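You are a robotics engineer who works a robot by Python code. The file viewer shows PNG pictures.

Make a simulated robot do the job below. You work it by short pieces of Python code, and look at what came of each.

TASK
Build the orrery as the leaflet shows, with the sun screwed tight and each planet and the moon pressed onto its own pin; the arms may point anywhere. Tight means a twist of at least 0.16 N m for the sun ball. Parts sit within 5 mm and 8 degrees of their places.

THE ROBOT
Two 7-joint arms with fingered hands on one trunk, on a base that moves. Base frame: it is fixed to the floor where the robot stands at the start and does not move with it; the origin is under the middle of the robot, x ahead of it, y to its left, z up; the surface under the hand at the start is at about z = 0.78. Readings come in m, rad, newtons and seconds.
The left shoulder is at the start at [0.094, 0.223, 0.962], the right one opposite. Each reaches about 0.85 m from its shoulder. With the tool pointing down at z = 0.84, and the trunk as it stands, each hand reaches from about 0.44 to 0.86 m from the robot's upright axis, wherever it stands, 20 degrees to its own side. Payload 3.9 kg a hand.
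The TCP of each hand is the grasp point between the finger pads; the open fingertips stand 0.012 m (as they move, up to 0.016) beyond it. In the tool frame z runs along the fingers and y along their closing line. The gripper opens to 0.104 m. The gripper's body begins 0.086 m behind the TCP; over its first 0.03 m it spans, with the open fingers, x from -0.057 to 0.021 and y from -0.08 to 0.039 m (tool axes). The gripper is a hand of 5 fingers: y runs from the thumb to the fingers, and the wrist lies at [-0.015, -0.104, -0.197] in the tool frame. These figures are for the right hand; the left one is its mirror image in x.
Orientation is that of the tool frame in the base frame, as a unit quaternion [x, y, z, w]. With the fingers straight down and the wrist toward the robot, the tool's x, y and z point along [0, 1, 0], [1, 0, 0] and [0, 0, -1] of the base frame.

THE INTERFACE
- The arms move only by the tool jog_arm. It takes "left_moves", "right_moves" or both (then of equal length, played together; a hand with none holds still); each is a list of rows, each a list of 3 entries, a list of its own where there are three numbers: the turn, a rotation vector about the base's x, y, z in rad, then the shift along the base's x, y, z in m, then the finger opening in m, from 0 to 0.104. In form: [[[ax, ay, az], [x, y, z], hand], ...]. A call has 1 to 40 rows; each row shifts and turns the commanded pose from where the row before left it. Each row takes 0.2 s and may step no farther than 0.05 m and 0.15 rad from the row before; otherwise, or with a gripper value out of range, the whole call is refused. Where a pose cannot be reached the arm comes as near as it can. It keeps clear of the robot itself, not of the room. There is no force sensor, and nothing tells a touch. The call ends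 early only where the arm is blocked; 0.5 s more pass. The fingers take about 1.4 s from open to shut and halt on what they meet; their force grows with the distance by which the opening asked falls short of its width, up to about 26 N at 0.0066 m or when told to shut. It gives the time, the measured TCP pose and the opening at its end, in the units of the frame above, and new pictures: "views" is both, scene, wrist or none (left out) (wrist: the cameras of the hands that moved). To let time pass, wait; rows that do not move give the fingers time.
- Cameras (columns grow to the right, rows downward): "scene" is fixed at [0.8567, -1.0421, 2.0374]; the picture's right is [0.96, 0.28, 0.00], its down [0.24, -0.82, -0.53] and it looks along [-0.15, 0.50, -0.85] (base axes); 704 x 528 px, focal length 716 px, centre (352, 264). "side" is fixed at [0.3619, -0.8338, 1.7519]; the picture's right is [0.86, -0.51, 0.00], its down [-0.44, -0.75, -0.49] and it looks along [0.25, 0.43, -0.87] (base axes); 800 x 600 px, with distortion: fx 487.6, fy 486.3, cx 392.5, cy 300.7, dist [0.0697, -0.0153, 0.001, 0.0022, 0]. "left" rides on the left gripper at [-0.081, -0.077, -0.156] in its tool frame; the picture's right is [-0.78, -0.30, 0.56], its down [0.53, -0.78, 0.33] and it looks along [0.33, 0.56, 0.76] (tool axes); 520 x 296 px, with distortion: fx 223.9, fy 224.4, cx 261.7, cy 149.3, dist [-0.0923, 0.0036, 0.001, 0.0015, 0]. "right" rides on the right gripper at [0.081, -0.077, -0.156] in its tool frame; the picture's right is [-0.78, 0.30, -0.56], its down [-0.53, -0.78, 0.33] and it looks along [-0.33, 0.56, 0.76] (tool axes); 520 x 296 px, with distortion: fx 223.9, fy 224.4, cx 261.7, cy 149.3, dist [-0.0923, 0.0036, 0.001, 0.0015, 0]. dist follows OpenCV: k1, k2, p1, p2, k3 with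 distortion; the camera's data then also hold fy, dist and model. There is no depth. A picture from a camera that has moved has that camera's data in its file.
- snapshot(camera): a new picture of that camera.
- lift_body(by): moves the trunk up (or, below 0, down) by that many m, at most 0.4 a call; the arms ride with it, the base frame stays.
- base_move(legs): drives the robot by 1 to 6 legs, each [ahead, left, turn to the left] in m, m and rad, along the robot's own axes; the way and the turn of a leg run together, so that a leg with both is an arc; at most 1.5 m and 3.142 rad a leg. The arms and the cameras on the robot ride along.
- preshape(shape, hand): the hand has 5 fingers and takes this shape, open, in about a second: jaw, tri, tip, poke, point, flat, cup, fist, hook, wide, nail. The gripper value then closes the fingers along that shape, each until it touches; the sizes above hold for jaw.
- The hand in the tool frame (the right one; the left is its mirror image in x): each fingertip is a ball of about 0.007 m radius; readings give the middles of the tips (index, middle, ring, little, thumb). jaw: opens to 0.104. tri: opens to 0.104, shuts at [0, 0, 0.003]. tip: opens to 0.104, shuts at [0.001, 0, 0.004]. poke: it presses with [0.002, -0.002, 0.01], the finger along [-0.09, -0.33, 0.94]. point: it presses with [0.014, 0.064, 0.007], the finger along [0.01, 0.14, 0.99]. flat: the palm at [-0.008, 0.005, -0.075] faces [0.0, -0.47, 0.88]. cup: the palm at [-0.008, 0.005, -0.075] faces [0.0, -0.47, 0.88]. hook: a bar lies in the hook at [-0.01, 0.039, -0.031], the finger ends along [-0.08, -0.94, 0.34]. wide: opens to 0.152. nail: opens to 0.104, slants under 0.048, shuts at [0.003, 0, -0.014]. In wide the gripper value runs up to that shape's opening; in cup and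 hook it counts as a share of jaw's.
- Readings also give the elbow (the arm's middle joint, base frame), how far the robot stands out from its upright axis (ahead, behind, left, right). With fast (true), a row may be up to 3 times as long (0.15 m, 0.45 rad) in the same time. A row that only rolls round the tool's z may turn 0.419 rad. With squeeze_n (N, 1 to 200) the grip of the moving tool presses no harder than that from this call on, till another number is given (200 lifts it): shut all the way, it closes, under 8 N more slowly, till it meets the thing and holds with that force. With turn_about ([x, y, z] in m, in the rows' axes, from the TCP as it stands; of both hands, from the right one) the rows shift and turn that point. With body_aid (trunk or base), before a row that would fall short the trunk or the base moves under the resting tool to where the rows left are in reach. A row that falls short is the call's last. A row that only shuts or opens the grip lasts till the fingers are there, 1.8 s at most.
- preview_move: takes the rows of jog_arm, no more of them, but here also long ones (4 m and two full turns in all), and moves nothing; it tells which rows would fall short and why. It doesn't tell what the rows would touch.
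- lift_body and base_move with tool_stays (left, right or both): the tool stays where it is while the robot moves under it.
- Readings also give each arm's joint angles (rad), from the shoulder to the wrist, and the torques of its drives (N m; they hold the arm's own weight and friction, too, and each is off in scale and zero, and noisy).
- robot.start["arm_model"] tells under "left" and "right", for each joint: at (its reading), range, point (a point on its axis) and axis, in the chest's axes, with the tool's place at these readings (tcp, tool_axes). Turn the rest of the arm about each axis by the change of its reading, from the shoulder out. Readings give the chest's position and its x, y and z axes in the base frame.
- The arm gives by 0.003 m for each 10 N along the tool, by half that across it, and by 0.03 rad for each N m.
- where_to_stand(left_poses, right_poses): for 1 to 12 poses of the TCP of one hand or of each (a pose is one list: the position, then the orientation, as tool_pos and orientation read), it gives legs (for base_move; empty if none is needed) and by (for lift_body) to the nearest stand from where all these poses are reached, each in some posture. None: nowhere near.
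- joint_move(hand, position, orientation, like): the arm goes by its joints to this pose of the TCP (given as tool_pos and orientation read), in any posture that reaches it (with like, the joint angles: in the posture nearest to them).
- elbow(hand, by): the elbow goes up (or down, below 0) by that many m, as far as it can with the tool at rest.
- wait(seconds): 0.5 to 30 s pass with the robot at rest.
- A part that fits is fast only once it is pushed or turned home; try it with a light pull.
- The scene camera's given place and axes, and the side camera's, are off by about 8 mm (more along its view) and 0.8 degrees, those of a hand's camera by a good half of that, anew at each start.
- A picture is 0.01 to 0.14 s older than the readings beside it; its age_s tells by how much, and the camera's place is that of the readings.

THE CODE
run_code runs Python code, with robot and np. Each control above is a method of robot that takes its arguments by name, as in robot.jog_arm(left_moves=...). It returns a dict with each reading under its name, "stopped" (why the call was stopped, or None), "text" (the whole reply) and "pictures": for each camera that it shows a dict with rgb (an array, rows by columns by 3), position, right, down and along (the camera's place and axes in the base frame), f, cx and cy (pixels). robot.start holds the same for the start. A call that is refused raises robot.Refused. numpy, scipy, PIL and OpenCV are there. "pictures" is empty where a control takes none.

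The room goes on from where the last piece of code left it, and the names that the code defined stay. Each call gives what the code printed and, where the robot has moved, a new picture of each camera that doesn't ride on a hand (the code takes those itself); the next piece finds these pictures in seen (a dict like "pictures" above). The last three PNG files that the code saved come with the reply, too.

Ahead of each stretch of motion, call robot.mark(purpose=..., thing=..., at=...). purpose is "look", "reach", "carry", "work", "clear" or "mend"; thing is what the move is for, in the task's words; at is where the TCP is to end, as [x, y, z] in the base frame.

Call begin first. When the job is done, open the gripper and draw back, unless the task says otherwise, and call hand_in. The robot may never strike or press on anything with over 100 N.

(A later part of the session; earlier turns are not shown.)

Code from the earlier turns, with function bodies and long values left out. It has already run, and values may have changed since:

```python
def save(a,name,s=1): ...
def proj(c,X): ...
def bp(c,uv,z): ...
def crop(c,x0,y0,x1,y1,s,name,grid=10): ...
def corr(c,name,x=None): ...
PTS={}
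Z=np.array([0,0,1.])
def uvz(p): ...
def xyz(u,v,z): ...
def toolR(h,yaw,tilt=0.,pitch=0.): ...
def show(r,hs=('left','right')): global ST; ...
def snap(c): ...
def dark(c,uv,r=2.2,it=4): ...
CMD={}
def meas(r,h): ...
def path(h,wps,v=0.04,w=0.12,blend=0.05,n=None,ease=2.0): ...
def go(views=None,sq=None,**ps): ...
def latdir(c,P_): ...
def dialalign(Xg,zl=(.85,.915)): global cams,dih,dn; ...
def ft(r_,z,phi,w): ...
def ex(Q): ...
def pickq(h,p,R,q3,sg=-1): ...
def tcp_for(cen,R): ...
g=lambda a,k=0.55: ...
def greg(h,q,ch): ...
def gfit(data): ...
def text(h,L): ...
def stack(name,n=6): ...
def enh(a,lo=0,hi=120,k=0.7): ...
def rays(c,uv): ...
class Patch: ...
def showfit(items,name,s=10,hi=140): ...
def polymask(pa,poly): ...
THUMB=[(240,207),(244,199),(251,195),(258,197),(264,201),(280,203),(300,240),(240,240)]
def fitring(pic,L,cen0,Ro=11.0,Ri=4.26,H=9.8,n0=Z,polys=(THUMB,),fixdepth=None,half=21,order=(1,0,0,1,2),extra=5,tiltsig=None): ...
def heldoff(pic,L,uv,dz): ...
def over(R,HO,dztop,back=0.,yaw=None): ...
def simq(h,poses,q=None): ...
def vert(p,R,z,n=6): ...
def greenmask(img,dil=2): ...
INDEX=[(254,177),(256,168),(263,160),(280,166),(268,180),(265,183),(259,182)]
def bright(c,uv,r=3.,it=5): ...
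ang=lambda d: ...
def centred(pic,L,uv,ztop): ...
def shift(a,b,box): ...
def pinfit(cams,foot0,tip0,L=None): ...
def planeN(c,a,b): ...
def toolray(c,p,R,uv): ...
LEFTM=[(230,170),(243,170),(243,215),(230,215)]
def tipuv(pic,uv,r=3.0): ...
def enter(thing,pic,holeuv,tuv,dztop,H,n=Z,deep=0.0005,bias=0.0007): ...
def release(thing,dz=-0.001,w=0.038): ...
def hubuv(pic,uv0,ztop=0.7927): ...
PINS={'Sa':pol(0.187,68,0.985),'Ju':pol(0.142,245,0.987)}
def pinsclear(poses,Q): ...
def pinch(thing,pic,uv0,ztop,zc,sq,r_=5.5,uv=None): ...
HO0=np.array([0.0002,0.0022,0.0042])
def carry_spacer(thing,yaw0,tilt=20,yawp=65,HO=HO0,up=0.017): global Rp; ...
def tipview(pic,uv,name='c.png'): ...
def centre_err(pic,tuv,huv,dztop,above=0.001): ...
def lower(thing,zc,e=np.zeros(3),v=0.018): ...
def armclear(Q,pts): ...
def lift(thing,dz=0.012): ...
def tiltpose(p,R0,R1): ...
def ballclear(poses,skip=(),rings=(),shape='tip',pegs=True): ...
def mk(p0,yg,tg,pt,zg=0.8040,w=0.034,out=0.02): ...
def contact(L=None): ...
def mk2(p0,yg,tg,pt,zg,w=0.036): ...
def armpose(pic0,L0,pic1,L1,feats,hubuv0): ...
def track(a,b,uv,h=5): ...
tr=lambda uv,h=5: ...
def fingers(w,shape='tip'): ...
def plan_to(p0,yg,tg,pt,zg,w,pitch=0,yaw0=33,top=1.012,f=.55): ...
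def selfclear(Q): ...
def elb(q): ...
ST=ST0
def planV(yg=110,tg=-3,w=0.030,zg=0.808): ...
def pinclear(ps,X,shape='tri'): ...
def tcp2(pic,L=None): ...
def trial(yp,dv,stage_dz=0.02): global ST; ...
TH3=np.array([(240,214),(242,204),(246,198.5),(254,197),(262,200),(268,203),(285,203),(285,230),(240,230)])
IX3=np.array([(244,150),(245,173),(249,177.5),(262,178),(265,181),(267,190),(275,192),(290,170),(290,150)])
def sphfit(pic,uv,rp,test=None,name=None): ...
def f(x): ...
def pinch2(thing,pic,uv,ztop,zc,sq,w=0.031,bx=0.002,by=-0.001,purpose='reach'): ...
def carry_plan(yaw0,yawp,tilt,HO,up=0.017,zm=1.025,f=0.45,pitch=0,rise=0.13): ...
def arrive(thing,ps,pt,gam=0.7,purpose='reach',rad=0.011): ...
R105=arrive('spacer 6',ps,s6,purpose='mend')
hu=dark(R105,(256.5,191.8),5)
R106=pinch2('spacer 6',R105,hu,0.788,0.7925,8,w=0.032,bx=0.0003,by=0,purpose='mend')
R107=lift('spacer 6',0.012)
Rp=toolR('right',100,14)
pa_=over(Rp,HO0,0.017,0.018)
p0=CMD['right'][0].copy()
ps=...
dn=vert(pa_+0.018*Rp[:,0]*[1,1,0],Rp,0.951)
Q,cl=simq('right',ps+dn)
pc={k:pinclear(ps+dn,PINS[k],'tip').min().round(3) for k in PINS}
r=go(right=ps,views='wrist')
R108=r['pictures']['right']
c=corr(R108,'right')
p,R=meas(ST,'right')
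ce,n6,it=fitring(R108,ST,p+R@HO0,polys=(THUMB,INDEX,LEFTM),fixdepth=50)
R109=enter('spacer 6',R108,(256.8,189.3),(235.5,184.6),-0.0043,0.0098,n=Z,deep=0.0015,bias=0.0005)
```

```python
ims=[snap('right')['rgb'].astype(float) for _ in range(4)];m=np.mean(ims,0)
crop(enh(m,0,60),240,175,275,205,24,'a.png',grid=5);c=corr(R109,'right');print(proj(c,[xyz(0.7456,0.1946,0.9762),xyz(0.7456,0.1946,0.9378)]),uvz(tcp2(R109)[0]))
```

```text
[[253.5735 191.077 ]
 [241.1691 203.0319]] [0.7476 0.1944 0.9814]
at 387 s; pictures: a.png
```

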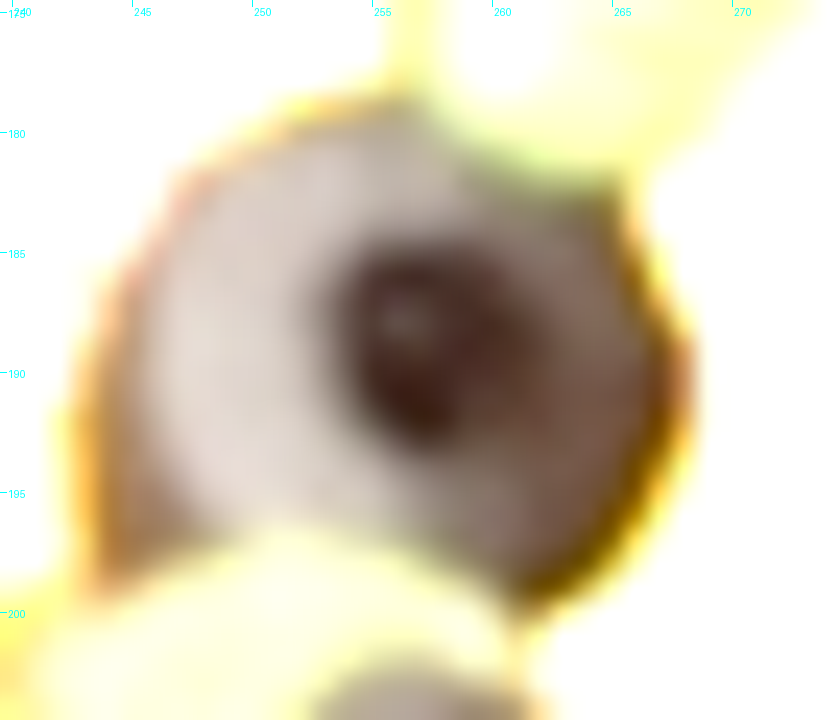

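```python
R110=lower('spacer 6',0.9525,e=0.0007*Rp[:,0]*[1,1,0],v=0.01);contact();print(uvz(tcp2(R110)[0]))
```

```text
right meas-cmd uvz [0.6075 1.4444 0.5   ] mm [-0.0005  0.0051  0.0015]
clock 388.4 stopped None
right uvz [0.7485 0.194  0.953 ] w 0.0181 q [ 1.23  0.14 -1.21  0.7   1.75 -1.2  -0.8 ] el [ 0.6514 -0.1478  1.1699] clr 0.083
["right joints allow a turn about the tool's z of: [2.269, -0.175]"]
[[0.0002, 0.0145, 0.0038], [-0.0081, -0.0029, -0.0592], [-0.0248, -0.0043, -0.066], [-0.0366, -0.0061, -0.0704], [0.0003, -0.0154, 0.0025]] [16.07, -0.77, 7.12, 2.57, 0.58, 0.34, -0.12]
dial [0.7466 0.1949 0.8119] (0.10770782174648047, [42, 55])
F uvz [-0.2  1.1  2. ] M [-0.14 -0.05 -0.02]
Fz only 2.4 at offset [0.015 0.008 0.   ] res [ 0.01  0.61  0.28 -0.13  0.03 -0.07 -0.11]
[0.7477 0.1937 0.9529]
at 388 s; pictures: scene, side, b.png, a.png
```

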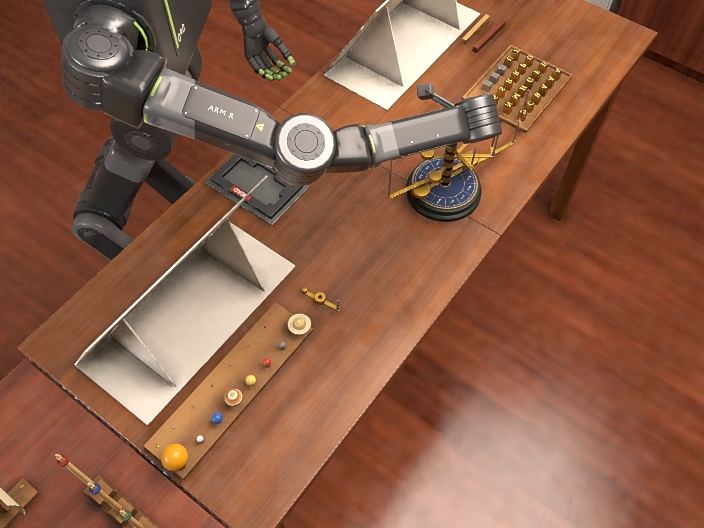

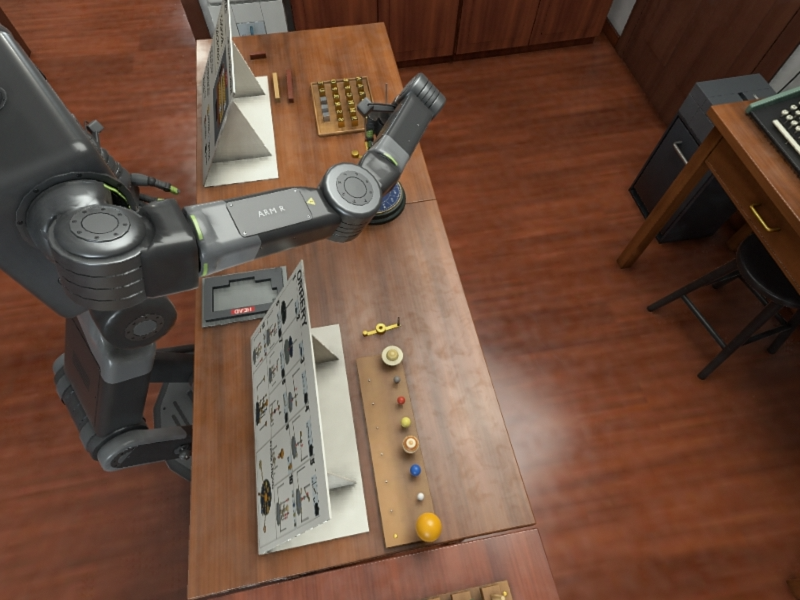

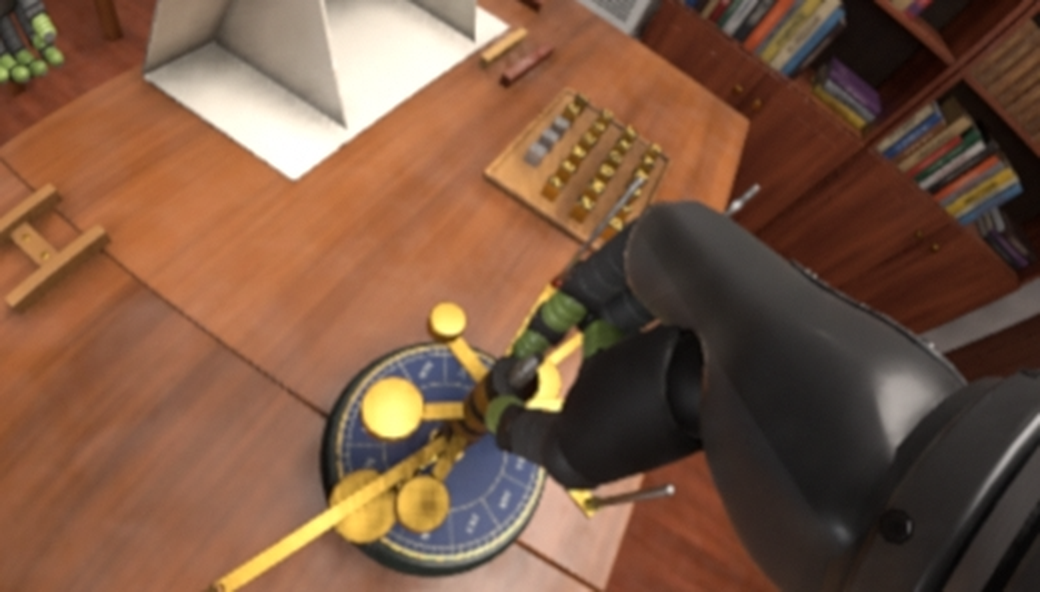

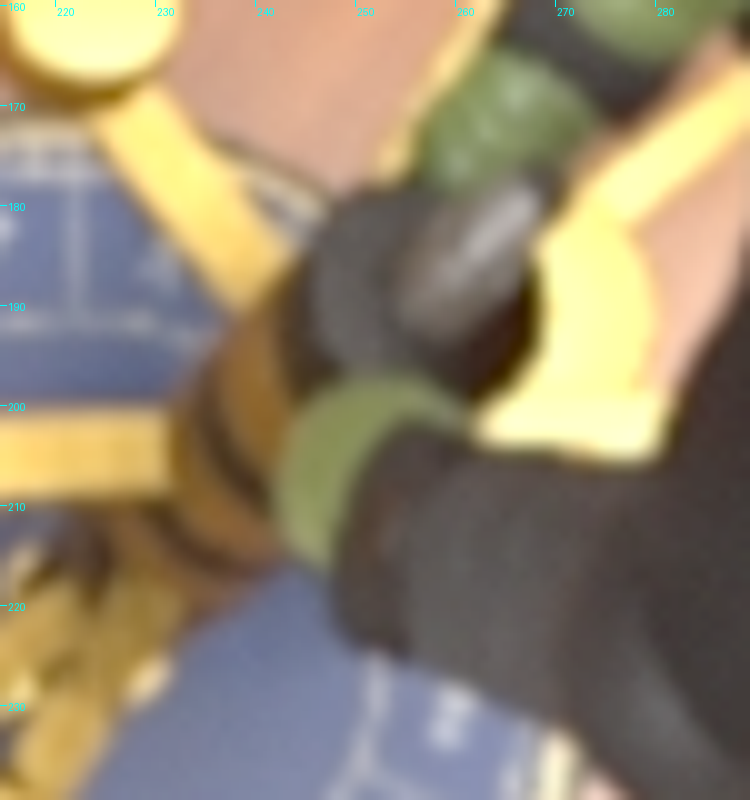

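```python
p0,R111=release('spacer 6',dz=-0.001,w=0.036)
c=corr(R111,'right');print(proj(c,[PTS['ptop'],np.r_[PTS['ptop'][:2],0.9478]]))
crop(enh(R111['rgb'].astype(float),0,220),215,140,320,240,9,'c.png');L111=dict(ST)
hM=PTS['hMe'].copy();hM[2]=0.7927
Rg=toolR('right',128,0);pg=tcp_for(hM,Rg);pg[2]=0.80
ps=path('right',[(np.r_[p0[:2],1.0]+xyz(0.004,0,0),None,0.036),(np.r_[p0[:2],1.025]+xyz(0.004,-0.04,0),None,None),(xyz(0.745,0.03,1.02),toolR('right',110,8),0.04),(pg+xyz(0.005,0.02,0.11),Rg,0.09)],v=0.04,w=0.12,blend=0.04)
Q,cl=simq('right',ps+[(pg+[0,0,z],Rg,.03) for z in(.06,0)]);print(len(ps),cl.round(3),Q[-1].round(2));pc={k:pinclear(ps,PINS[k],'tip').min().round(3) for k in PINS};print(pc)
```

```text
right meas-cmd uvz [-0.008   1.9651 -1.6   ] mm [-0.0008  0.0053 -0.0006]
clock 390.1 stopped None
right uvz [0.7479 0.1945 0.9499] w 0.0367 q [ 1.23  0.14 -1.21  0.7   1.75 -1.2  -0.8 ] el [ 0.6525 -0.1459  1.1653] clr 0.083
["right joints allow a turn about the tool's z of: [2.269, -0.175]"]
[[266.7783 179.0861]
 [254.1591 191.1205]]
13 [0.09  0.101 0.105 0.105 0.102 0.1   0.095 0.088 0.083 0.08  0.075 0.073 0.073 0.059 0.031] [ 0.66  1.05 -1.18  1.48  1.9  -1.07 -1.66]
{'Sa': 0.145, 'Ju': 0.051, 'post': 0.017, 'Ma': 0.073, 'Ea': 0.028, 'Mo': 0.04, 'Ve': 0.022}
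at 390 s; pictures: scene, side, c.png
```

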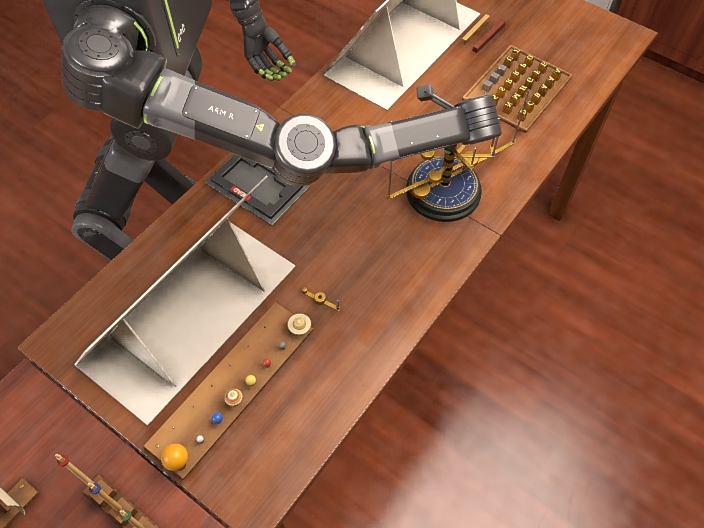

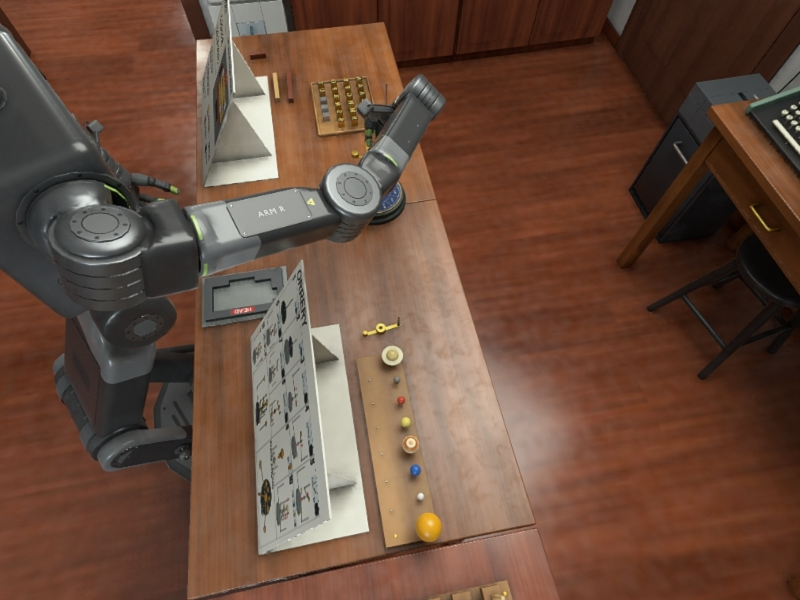

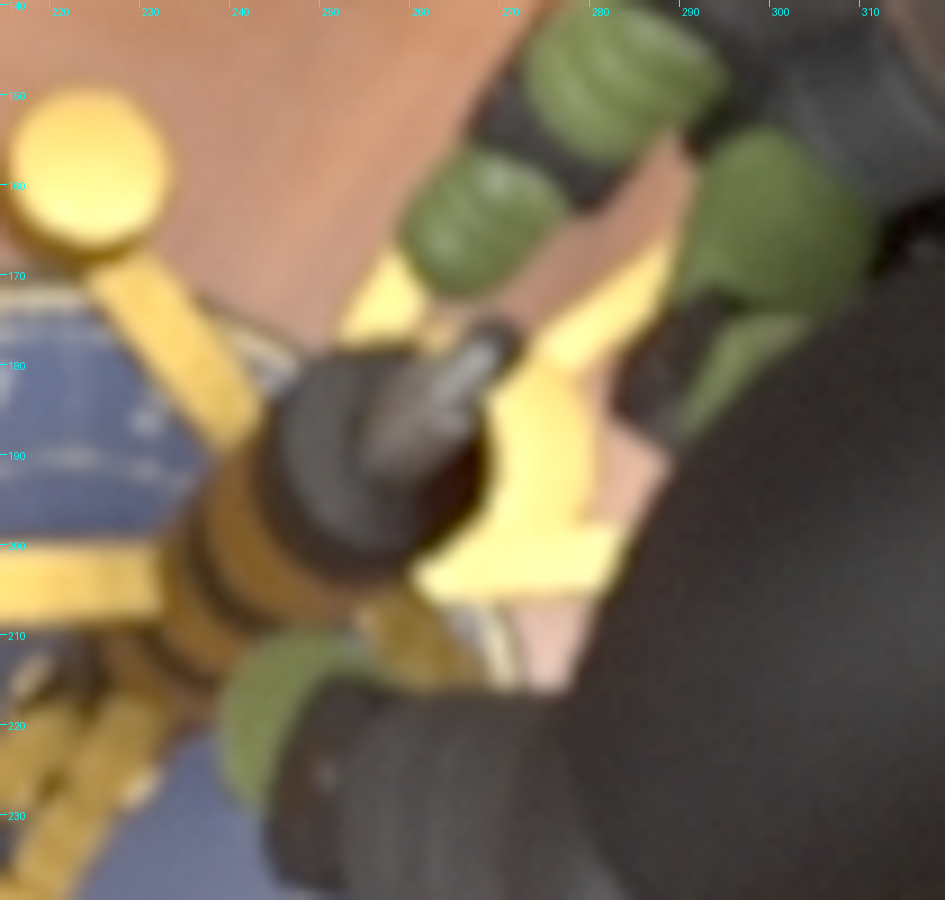

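```python
robot.mark(purpose='reach',thing='Mercury arm',at=pg.tolist())
r=go(right=ps)
r=robot.preshape(shape='tri',hand='right');show(r,['right']);CMD['right'][2]=r['right_width']
R112=snap('right');L112=dict(ST);c=corr(R112,'right');uv=proj(c,hM)[0];print(uv);save(R112['rgb'],'b.png',2)
crop(R112['rgb'],int(uv[0])-45,int(uv[1])-40,int(uv[0])+45,int(uv[1])+40,10,'a.png',grid=5)
```

```text
right meas-cmd uvz [ 0.2795  0.5554 -1.    ] mm [-0.001   0.0017 -0.0044]
clock 393.9 stopped None
right uvz [ 0.703  -0.1576  0.909 ] w 0.0906 q [ 0.81  1.14 -1.09  1.7   1.89 -1.21 -1.4 ] el [ 0.6082 -0.4703  1.1699] clr 0.070
["right joints allow a turn about the tool's z of: [2.793, -2.269]"]
clock 394.8 stopped None
right uvz [ 0.703  -0.1576  0.9091] w 0.0965 q [ 0.81  1.14 -1.09  1.7   1.89 -1.21 -1.4 ] el [ 0.6082 -0.4703  1.1699] clr 0.070
[189.8403 214.4909]
at 395 s; pictures: scene, side, b.png, a.png
```

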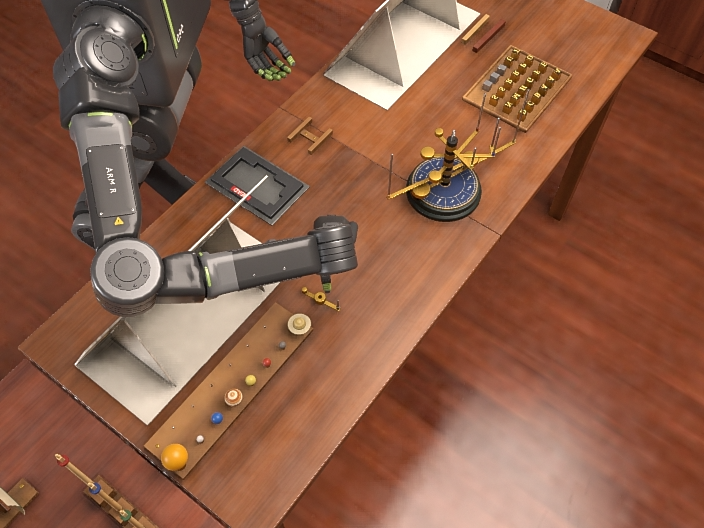

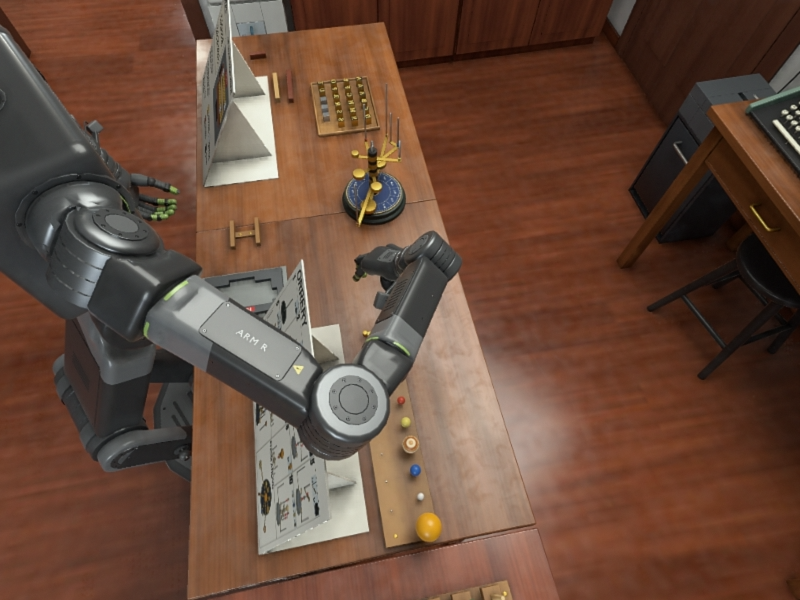

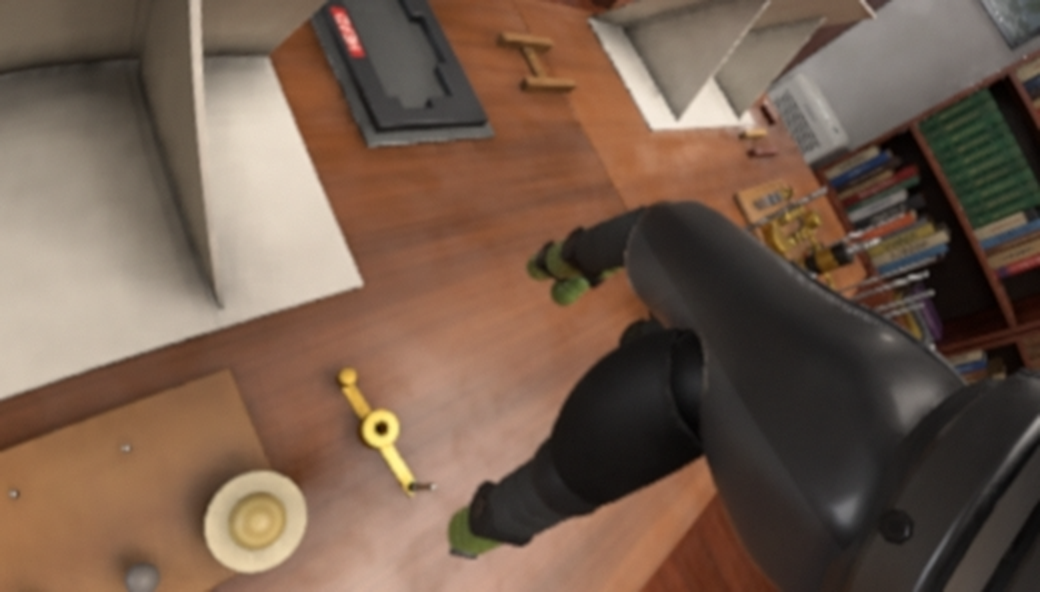

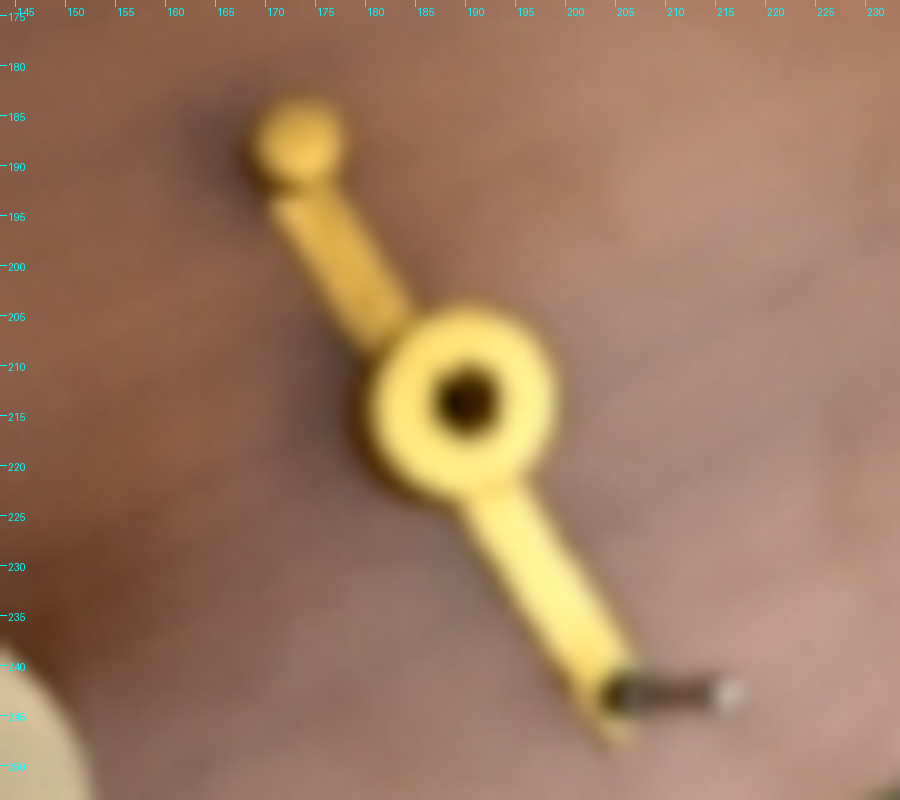

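```python
hM=bp(c,dark(R112,(190.3,213.6),4.5),0.7927);cw=bp(c,(173.7,187.5),0.7908);ft=bp(c,(205,243),0.7835);tp=bp(c,(216.3,243),0.8155)
print(uvz(hM),uvz(cw-hM),uvz(ft-hM),uvz(tp-hM),ang(ft-hM))
Rg=toolR('right',128,0);pg=tcp_for(hM,Rg);pg[2]=0.7995;p0=CMD['right'][0].copy()
ps=path('right',[(p0+xyz(-0.003,-0.012,-0.035),Rg,0.045),(pg+[0,0,0.04],Rg,0.031),(pg+[0,0,0.006],Rg,0.031)],v=0.02,w=0.1,blend=0.01)+[(pg,Rg,0.031)]
fin=[(np.r_[pg[:2],0.7945],Rg,0.031)]
print(pinclear(ps+fin,tp).round(3),(pinclear(ps+fin,cw)-0.0055).round(3),ballclear(ps+fin,shape='tri'))
R113=arrive('Mercury arm',ps,hM);L113=dict(ST)
```

```text
[ 0.6971 -0.1783  0.7927] [-0.0362 -0.0044 -0.0019] [ 0.0399  0.0043 -0.0092] [0.0408 0.0051 0.0228] 6.0843676135120734
[0.08  0.064 0.05  0.038 0.03  0.027 0.02  0.016 0.014] [0.109 0.087 0.068 0.05  0.033 0.019 0.014 0.012 0.012] (0.0213, 'ring', 5, 8)
8 cl 0.027 minq6 1.08 [ 0.65  1.04 -1.15  1.47  1.88 -1.08 -1.65]
right meas-cmd uvz [-0.4671  2.6113 -0.6   ] mm [-0.0002  0.0045 -0.0044]
clock 396.9 stopped None
right uvz [ 0.6966 -0.1749  0.7989] w 0.0321 q [ 0.65  1.03 -1.15  1.48  1.87 -1.07 -1.64] el [ 0.5991 -0.4534  1.131 ] clr 0.028
["right joints allow a turn about the tool's z of: [0.698, -2.269]"]
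[-0.84  1.04  0.29  0.17 -0.11  0.03 -0.16] tcp2 [ 0.6964 -0.1751  0.7982]
at 397 s; pictures: scene, side, a.png, b.png
```

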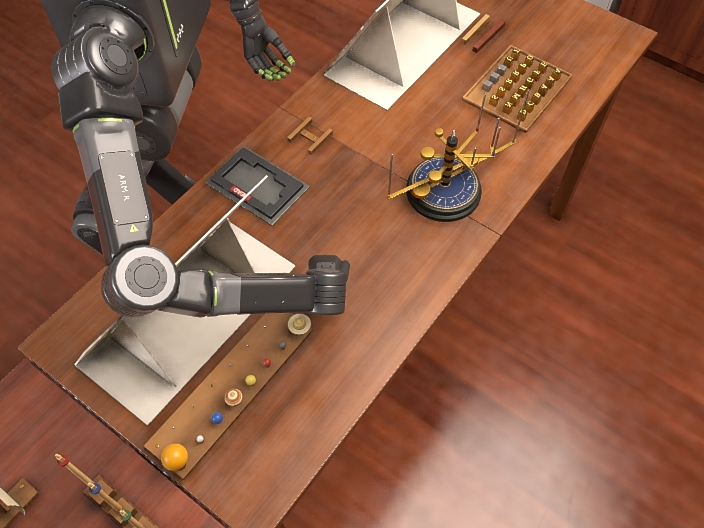

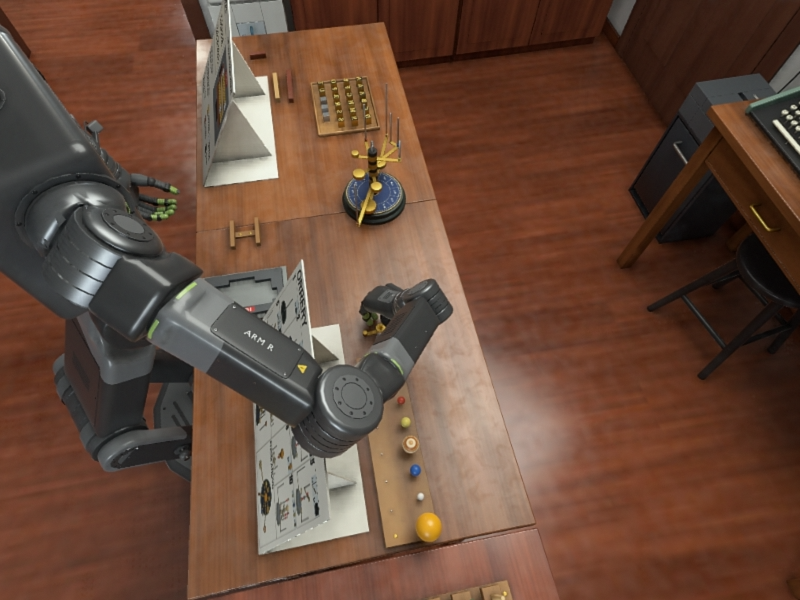

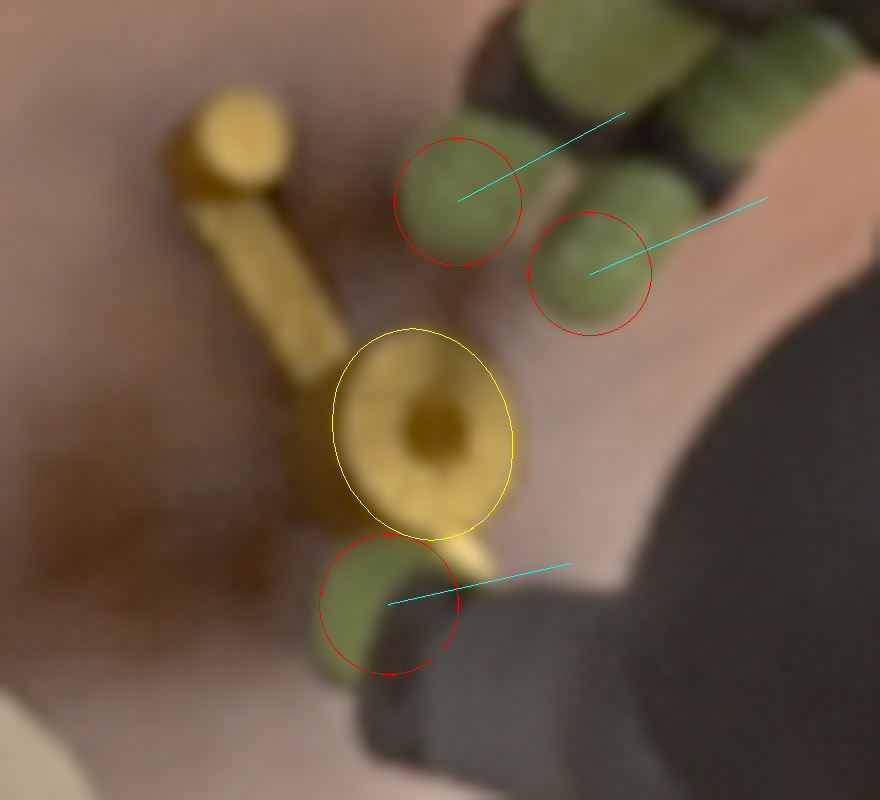

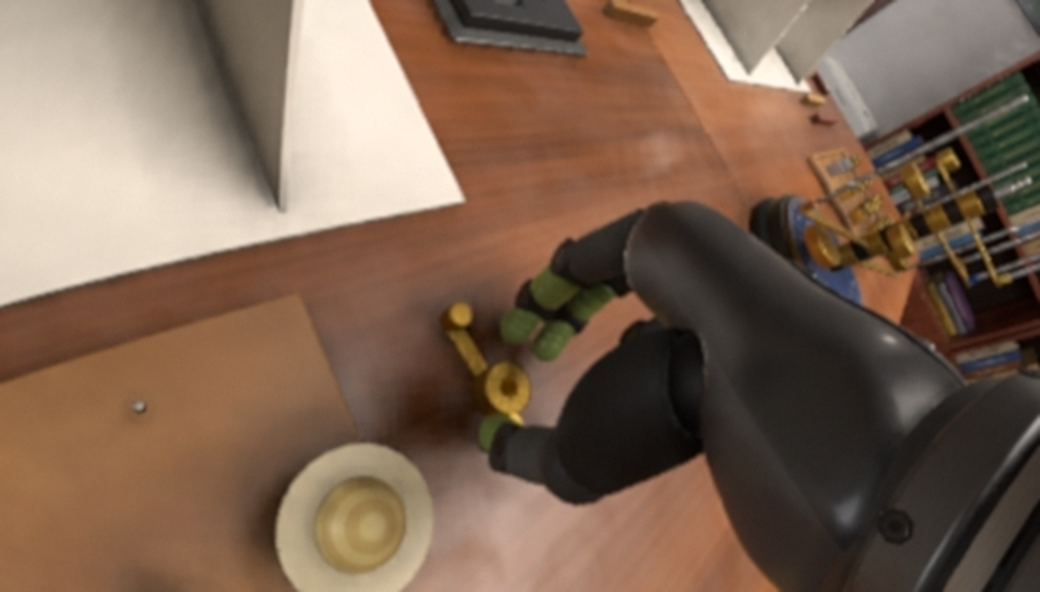

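```python
hm0=dark(R113,(254,193.3),5.5)
R114=pinch2('Mercury arm',R113,hm0,0.7927,0.7955,9,bx=0.0008,by=-0.001);L114=dict(ST)
R115=lift('Mercury arm',0.013);L115=dict(ST)
save(np.hstack([np.array(crop(enh(x['rgb'].astype(float),0,170),205,140,290,240,6,None)) for x in (R114,R115)]),'a.png')
for nm,b in dict(hub=(246,178,268,200),cw=(220,145,245,170)).items(): print(nm,shift(R114,R115,b))
```

```text
[253.9387 192.5033] [ 1.3068 -3.9915  0.    ]
right meas-cmd uvz [-0.6085  2.2381 -1.    ] mm [ 0.0008  0.0027 -0.0044]
clock 399.3 stopped None
right uvz [ 0.6978 -0.1792  0.7945] w 0.0139 q [ 0.64  1.04 -1.15  1.47  1.88 -1.07 -1.66] el [ 0.5972 -0.4544  1.1303] clr 0.027
["right joints allow a turn about the tool's z of: [0.873, -2.269]"]
[[0.009, 0.0119, 0.0038], [-0.0092, 0.0132, 0.0041], [-0.0249, -0.0067, -0.061], [-0.0366, -0.0073, -0.0677], [0.001, -0.0175, 0.0026]] [-0.94  0.43 -0.11 -0.22 -0.12  0.04 -0.17] [ 0.6974 -0.1791  0.7945]
right meas-cmd uvz [0.2037 1.4698 1.3   ] mm [-0.001   0.0017 -0.0044]
clock 400.5 stopped None
right uvz [ 0.6986 -0.18    0.8098] w 0.0135 q [ 0.65  1.06 -1.14  1.5   1.88 -1.08 -1.63] el [ 0.5958 -0.4565  1.1344] clr 0.032
["right joints allow a turn about the tool's z of: [0.873, -2.269]"]
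[[0.009, 0.0119, 0.0038], [-0.009, 0.0126, 0.0036], [-0.0248, -0.0055, -0.0667], [-0.0367, -0.0052, -0.0703], [0.0009, -0.0169, 0.0037]] [-0.41  0.28 -0.05 -0.24  0.04 -0.05 -0.2 ]
hub [ 0.5131 -0.0485]
cw [0.3893 0.2026]
at 400 s; pictures: scene, side, a.png
```

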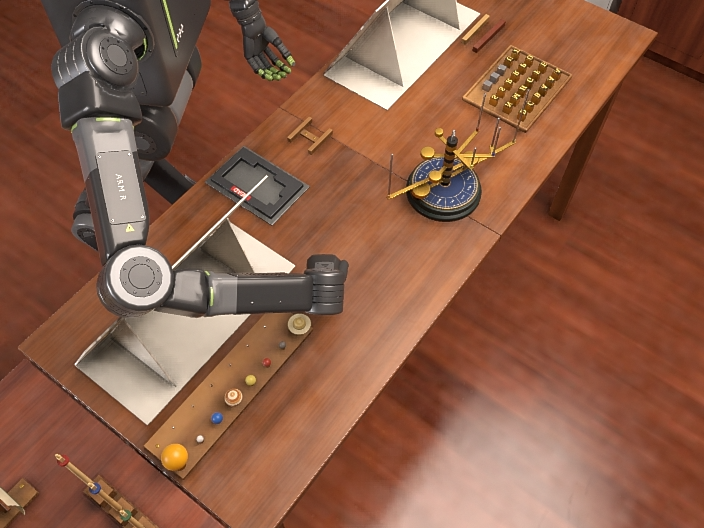

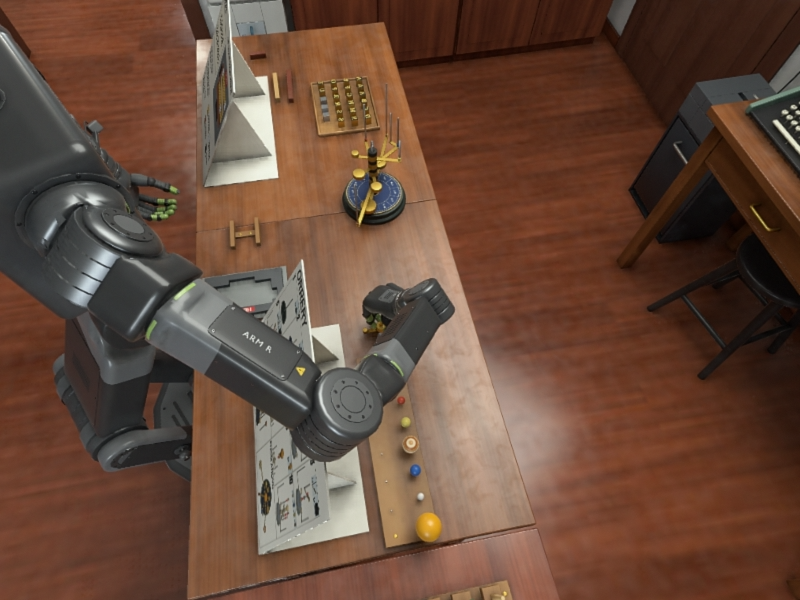

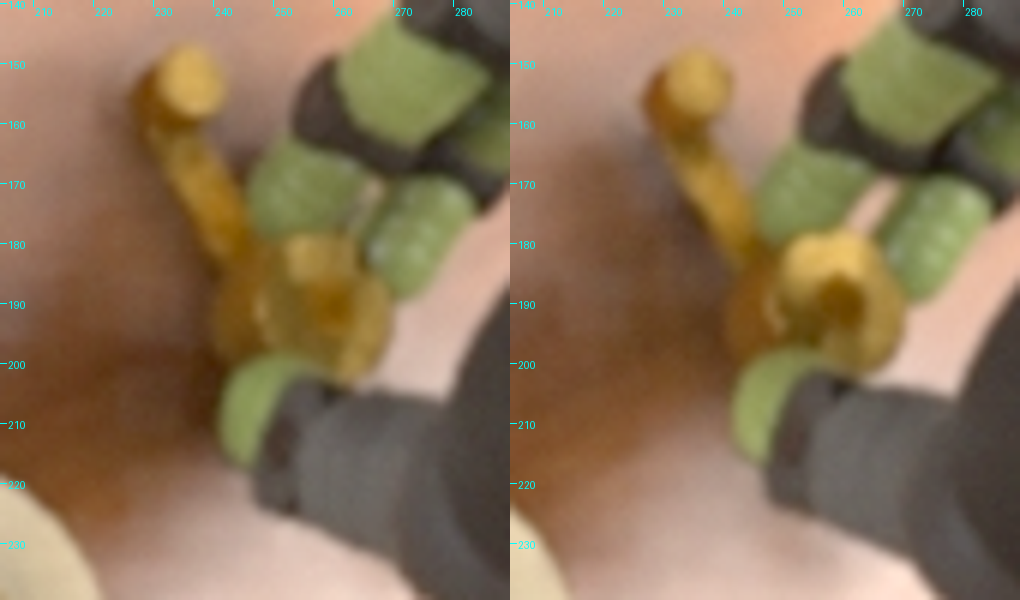

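```python
HOm=np.array([-0.0015,0.0012,0.003])
Rp=toolR('right',47,0);pa_=over(Rp,HOm,0.022,0.018);p0=CMD['right'][0].copy()
ps=[(p0+[0,0,0.006],CMD['right'][1],0)]+path('right',[(p0+[0,0,0.04],None,None),(xyz(0.725,-0.12,0.95),toolR('right',105,0),None),(xyz(0.765,0.02,1.03),toolR('right',70,0),None),(pa_+xyz(0,-0.02,0.022),Rp,None),(pa_,Rp,None)],v=0.04,w=0.13,blend=0.05)
dn=vert(pa_+0.018*Rp[:,0]*[1,1,0],Rp,0.966);Q,cl=simq('right',ps+dn);print(len(ps),cl.min().round(3),Q[len(ps)-1].round(2),Q[-1].round(2))
pc={k:pinclear(ps+dn,PINS[k],'tri').min().round(3) for k in PINS};print(pc,[uvz(x[0]).round(3) for x in ps[-9:]]);assert min(pc[k] for k in pc if k!='post')>.012
print(armclear(Q,[PINS['Ju']]).min())
robot.mark(purpose='carry',thing='Mercury arm',at=pa_.tolist())
r=go(right=ps,views='wrist');R116=r['pictures']['right'];c=corr(R116,'right')
print(proj(c,[PTS['ptop']]),ST['right_fingertips'])
crop(enh(R116['rgb'].astype(float),0,230),200,140,290,230,10,'a.png')
tipview(R116,proj(c,PTS['ptop'])[0]);save(R116['rgb'],'b.png',2)
```

```text
16 0.035 [ 1.2   0.32 -1.25  1.45  0.77 -1.23  0.76] [ 1.15  0.28 -1.28  1.42  0.7  -1.18  0.79]
{'Sa': 0.149, 'Ju': 0.072, 'post': 0.011, 'Ma': 0.081, 'Ea': 0.048, 'Mo': 0.053, 'Ve': 0.02} [array([ 0.742, -0.061,  0.984]), array([ 0.75 , -0.034,  0.999]), array([ 0.757, -0.005,  1.015]), array([0.762, 0.027, 1.024]), array([0.763, 0.06 , 1.028]), array([0.761, 0.097, 1.026]), array([0.758, 0.142, 1.023]), array([0.757, 0.169, 1.013]), array([0.757, 0.18 , 1.001])]
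0.08658310889086282
right meas-cmd uvz [-0.3408  1.4269 -2.    ] mm [ 0.0016 -0.0024 -0.001 ]
clock 404.9 stopped None
right uvz [0.7571 0.1816 0.9992] w 0.0139 q [ 1.19  0.33 -1.24  1.46  0.75 -1.23  0.76] el [ 0.6689 -0.2078  1.1631] clr 0.082
["right joints allow a turn about the tool's z of: [1.745, -1.571]"]
[[229.4344 186.4355]] [[0.0087, 0.0117, 0.0042], [-0.008, 0.0124, 0.0046], [-0.0248, -0.0055, -0.0667], [-0.0367, -0.0057, -0.071], [-0.0009, -0.016, 0.0021]]
at 405 s; pictures: scene, side, a.png, c.png, b.png
```

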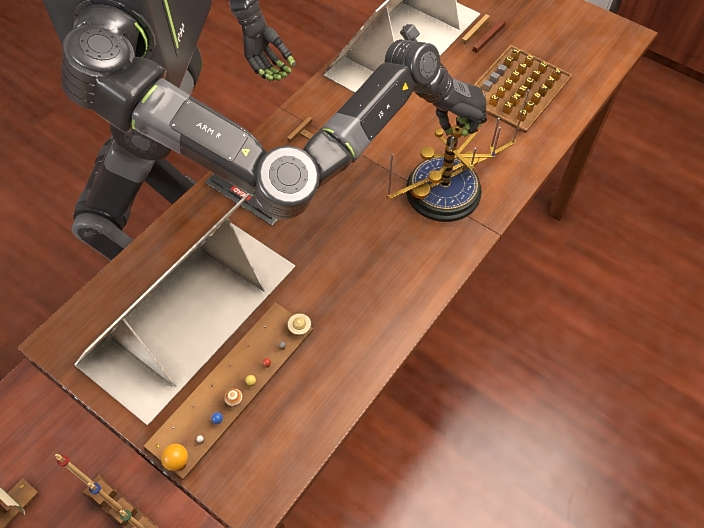

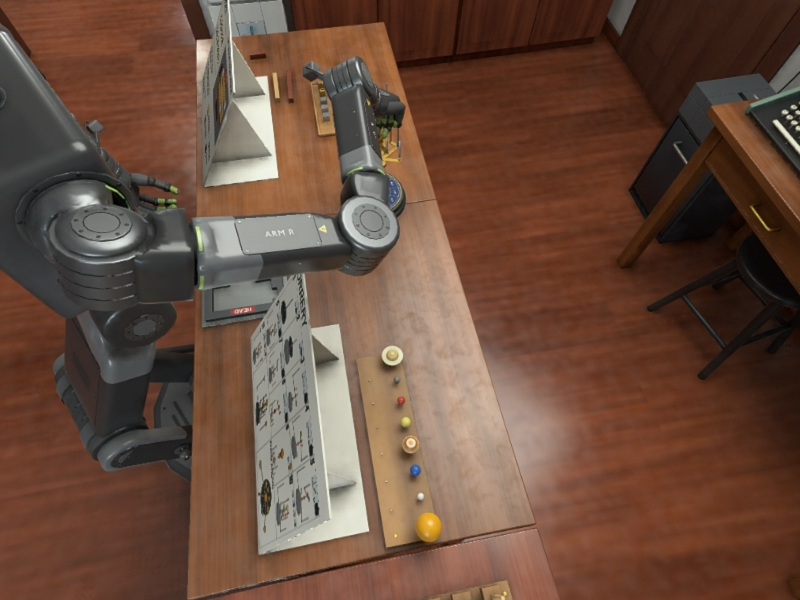

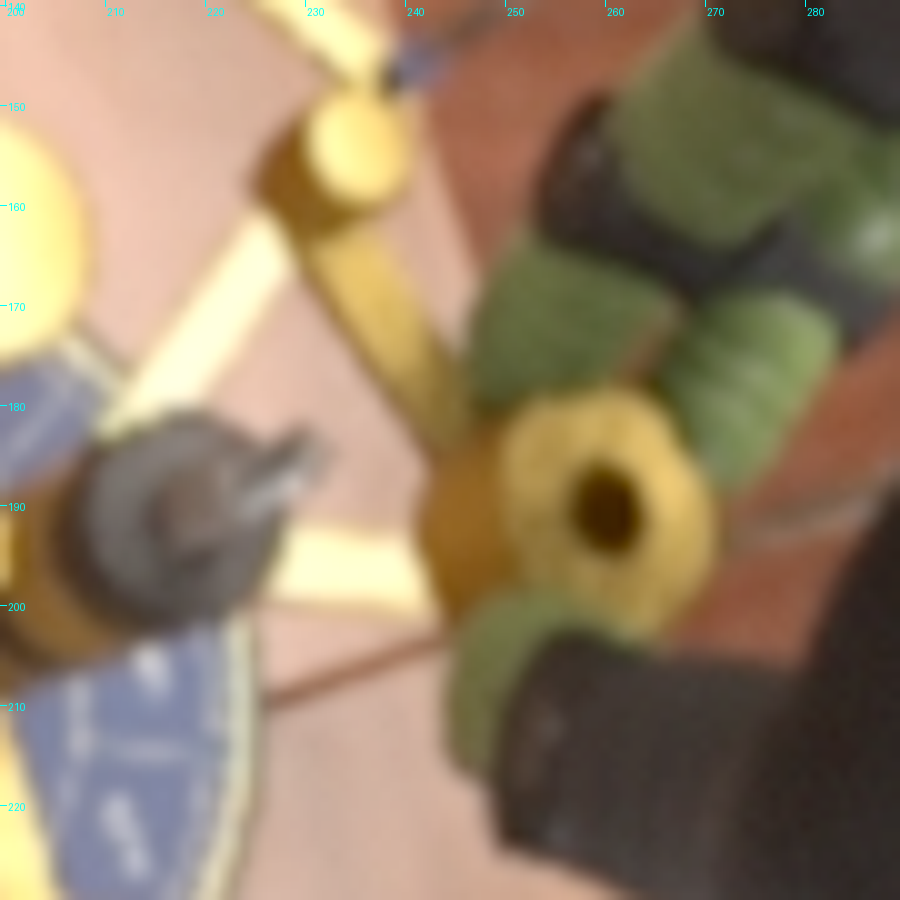

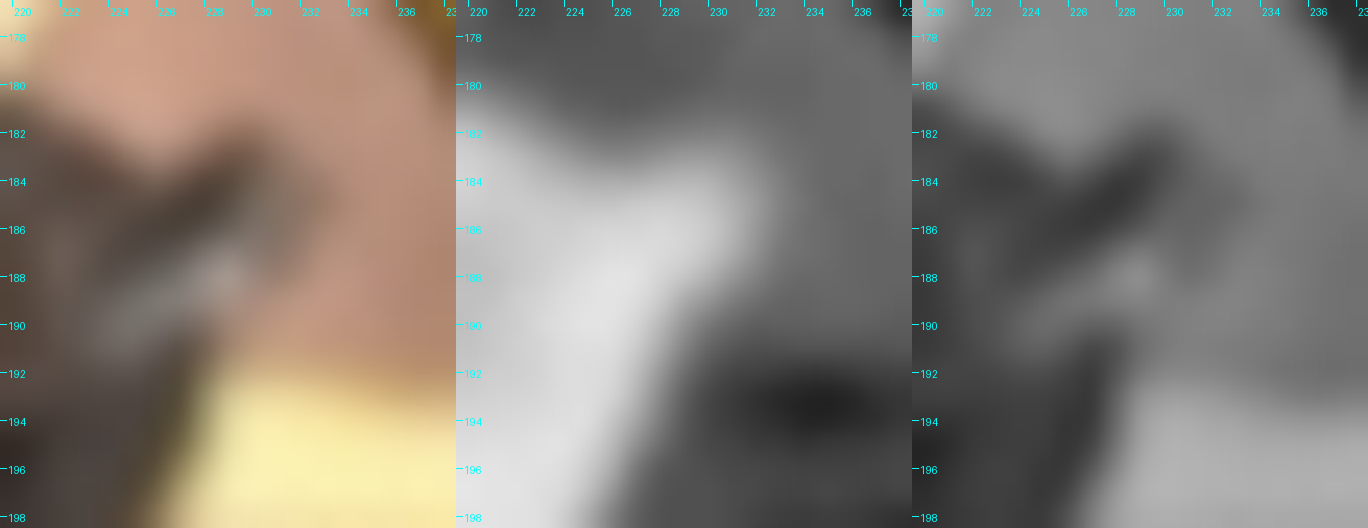

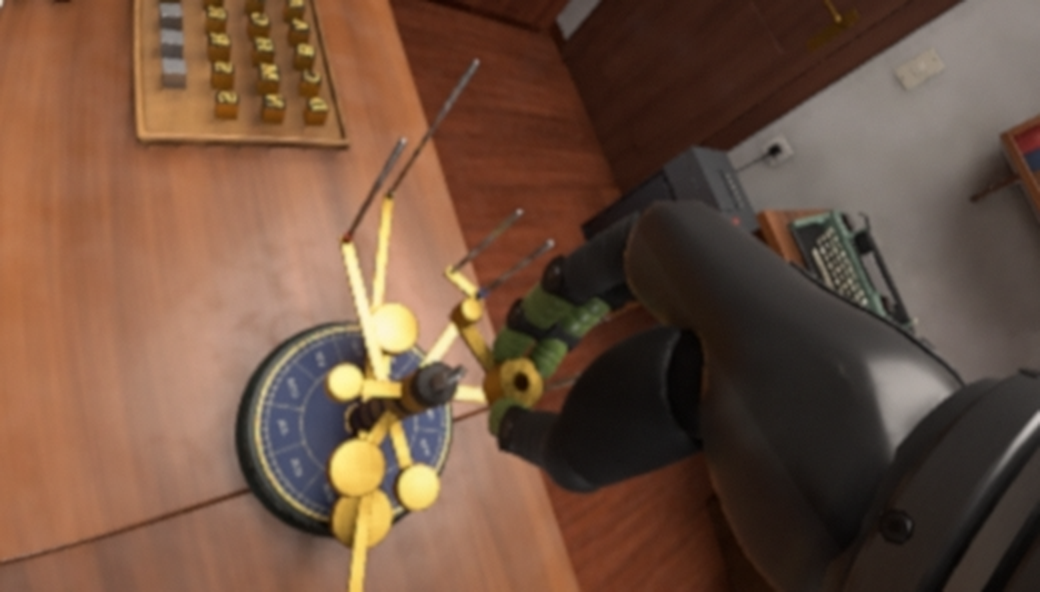

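```python
hu=dark(R116,(260.3,190.3),5.5);p,R=meas(ST,'right')
BAR=np.array([(232,165),(238,180),(243,188),(249,180),(245,165)])
ce,nm_,it=fitring(R116,ST,bp(c,hu,p[2]-0.003),H=15,polys=(TH3+[0,1],IX3+[1,1],BAR,np.array([(225,190),(241,192),(244,205),(225,205)]),np.array([(271,186),(285,186),(285,198),(271,198)])),fixdepth=50);showfit([it],'b.png',hi=200)
nt=nm_@R-[0,0.04,0];nt[:2]*=0.7;nw=R@nt;nw/=np.linalg.norm(nw);print(hu,np.degrees(uvz(nw)[:2]))
assert np.degrees(np.arccos(nw[2]))<5
R117=enter('Mercury arm',R116,hu,(230.2,185.2),-0.003,0.015,n=nw,deep=0.0005,bias=0.0);contact()
```

```text
top [0.7619 0.1801 0.9962] tool [-4.5   2.17  2.98] tilt deg uv [1.7 0.8] n tool [-0.013  0.033 -0.999] px [260.07 190.72] rms 7.01
[259.9417 190.974 ] [ 0.059  -0.6681]
tip [0.7473 0.1932 0.9762] top [0.7617 0.1799 0.9962] step [-14.3834  13.0953   0.    ] dz -0.020499999999999963 gap 0.0050010277369808565
right meas-cmd uvz [ 0.5787  1.8078 -0.4   ] mm [ 0.0012 -0.0043 -0.001 ]
clock 407.0 stopped None
right uvz [0.7436 0.1952 0.9803] w 0.0133 q [ 1.18  0.29 -1.28  1.44  0.72 -1.21  0.81] el [ 0.6617 -0.1959  1.1511] clr 0.071
["right joints allow a turn about the tool's z of: [1.745, -1.571]"]
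[[0.0087, 0.0127, 0.0047], [-0.008, 0.0124, 0.0046], [-0.0248, -0.0055, -0.0667], [-0.0367, -0.0057, -0.071], [-0.0002, -0.016, 0.0035]] [14.12, -2.11, 9.79, 3.16, -0.28, 0.72, 0.01]
F uvz [ 0.6 -0.6  0.9] M [-0.08  0.05 -0.06]
Fz only 0.9 at offset [ 0.025 -0.263  0.   ] res [-0.44 -0.27  0.25  0.42  0.06  0.05 -0.18]
at 407 s; pictures: scene, side, b.png, a.png
```

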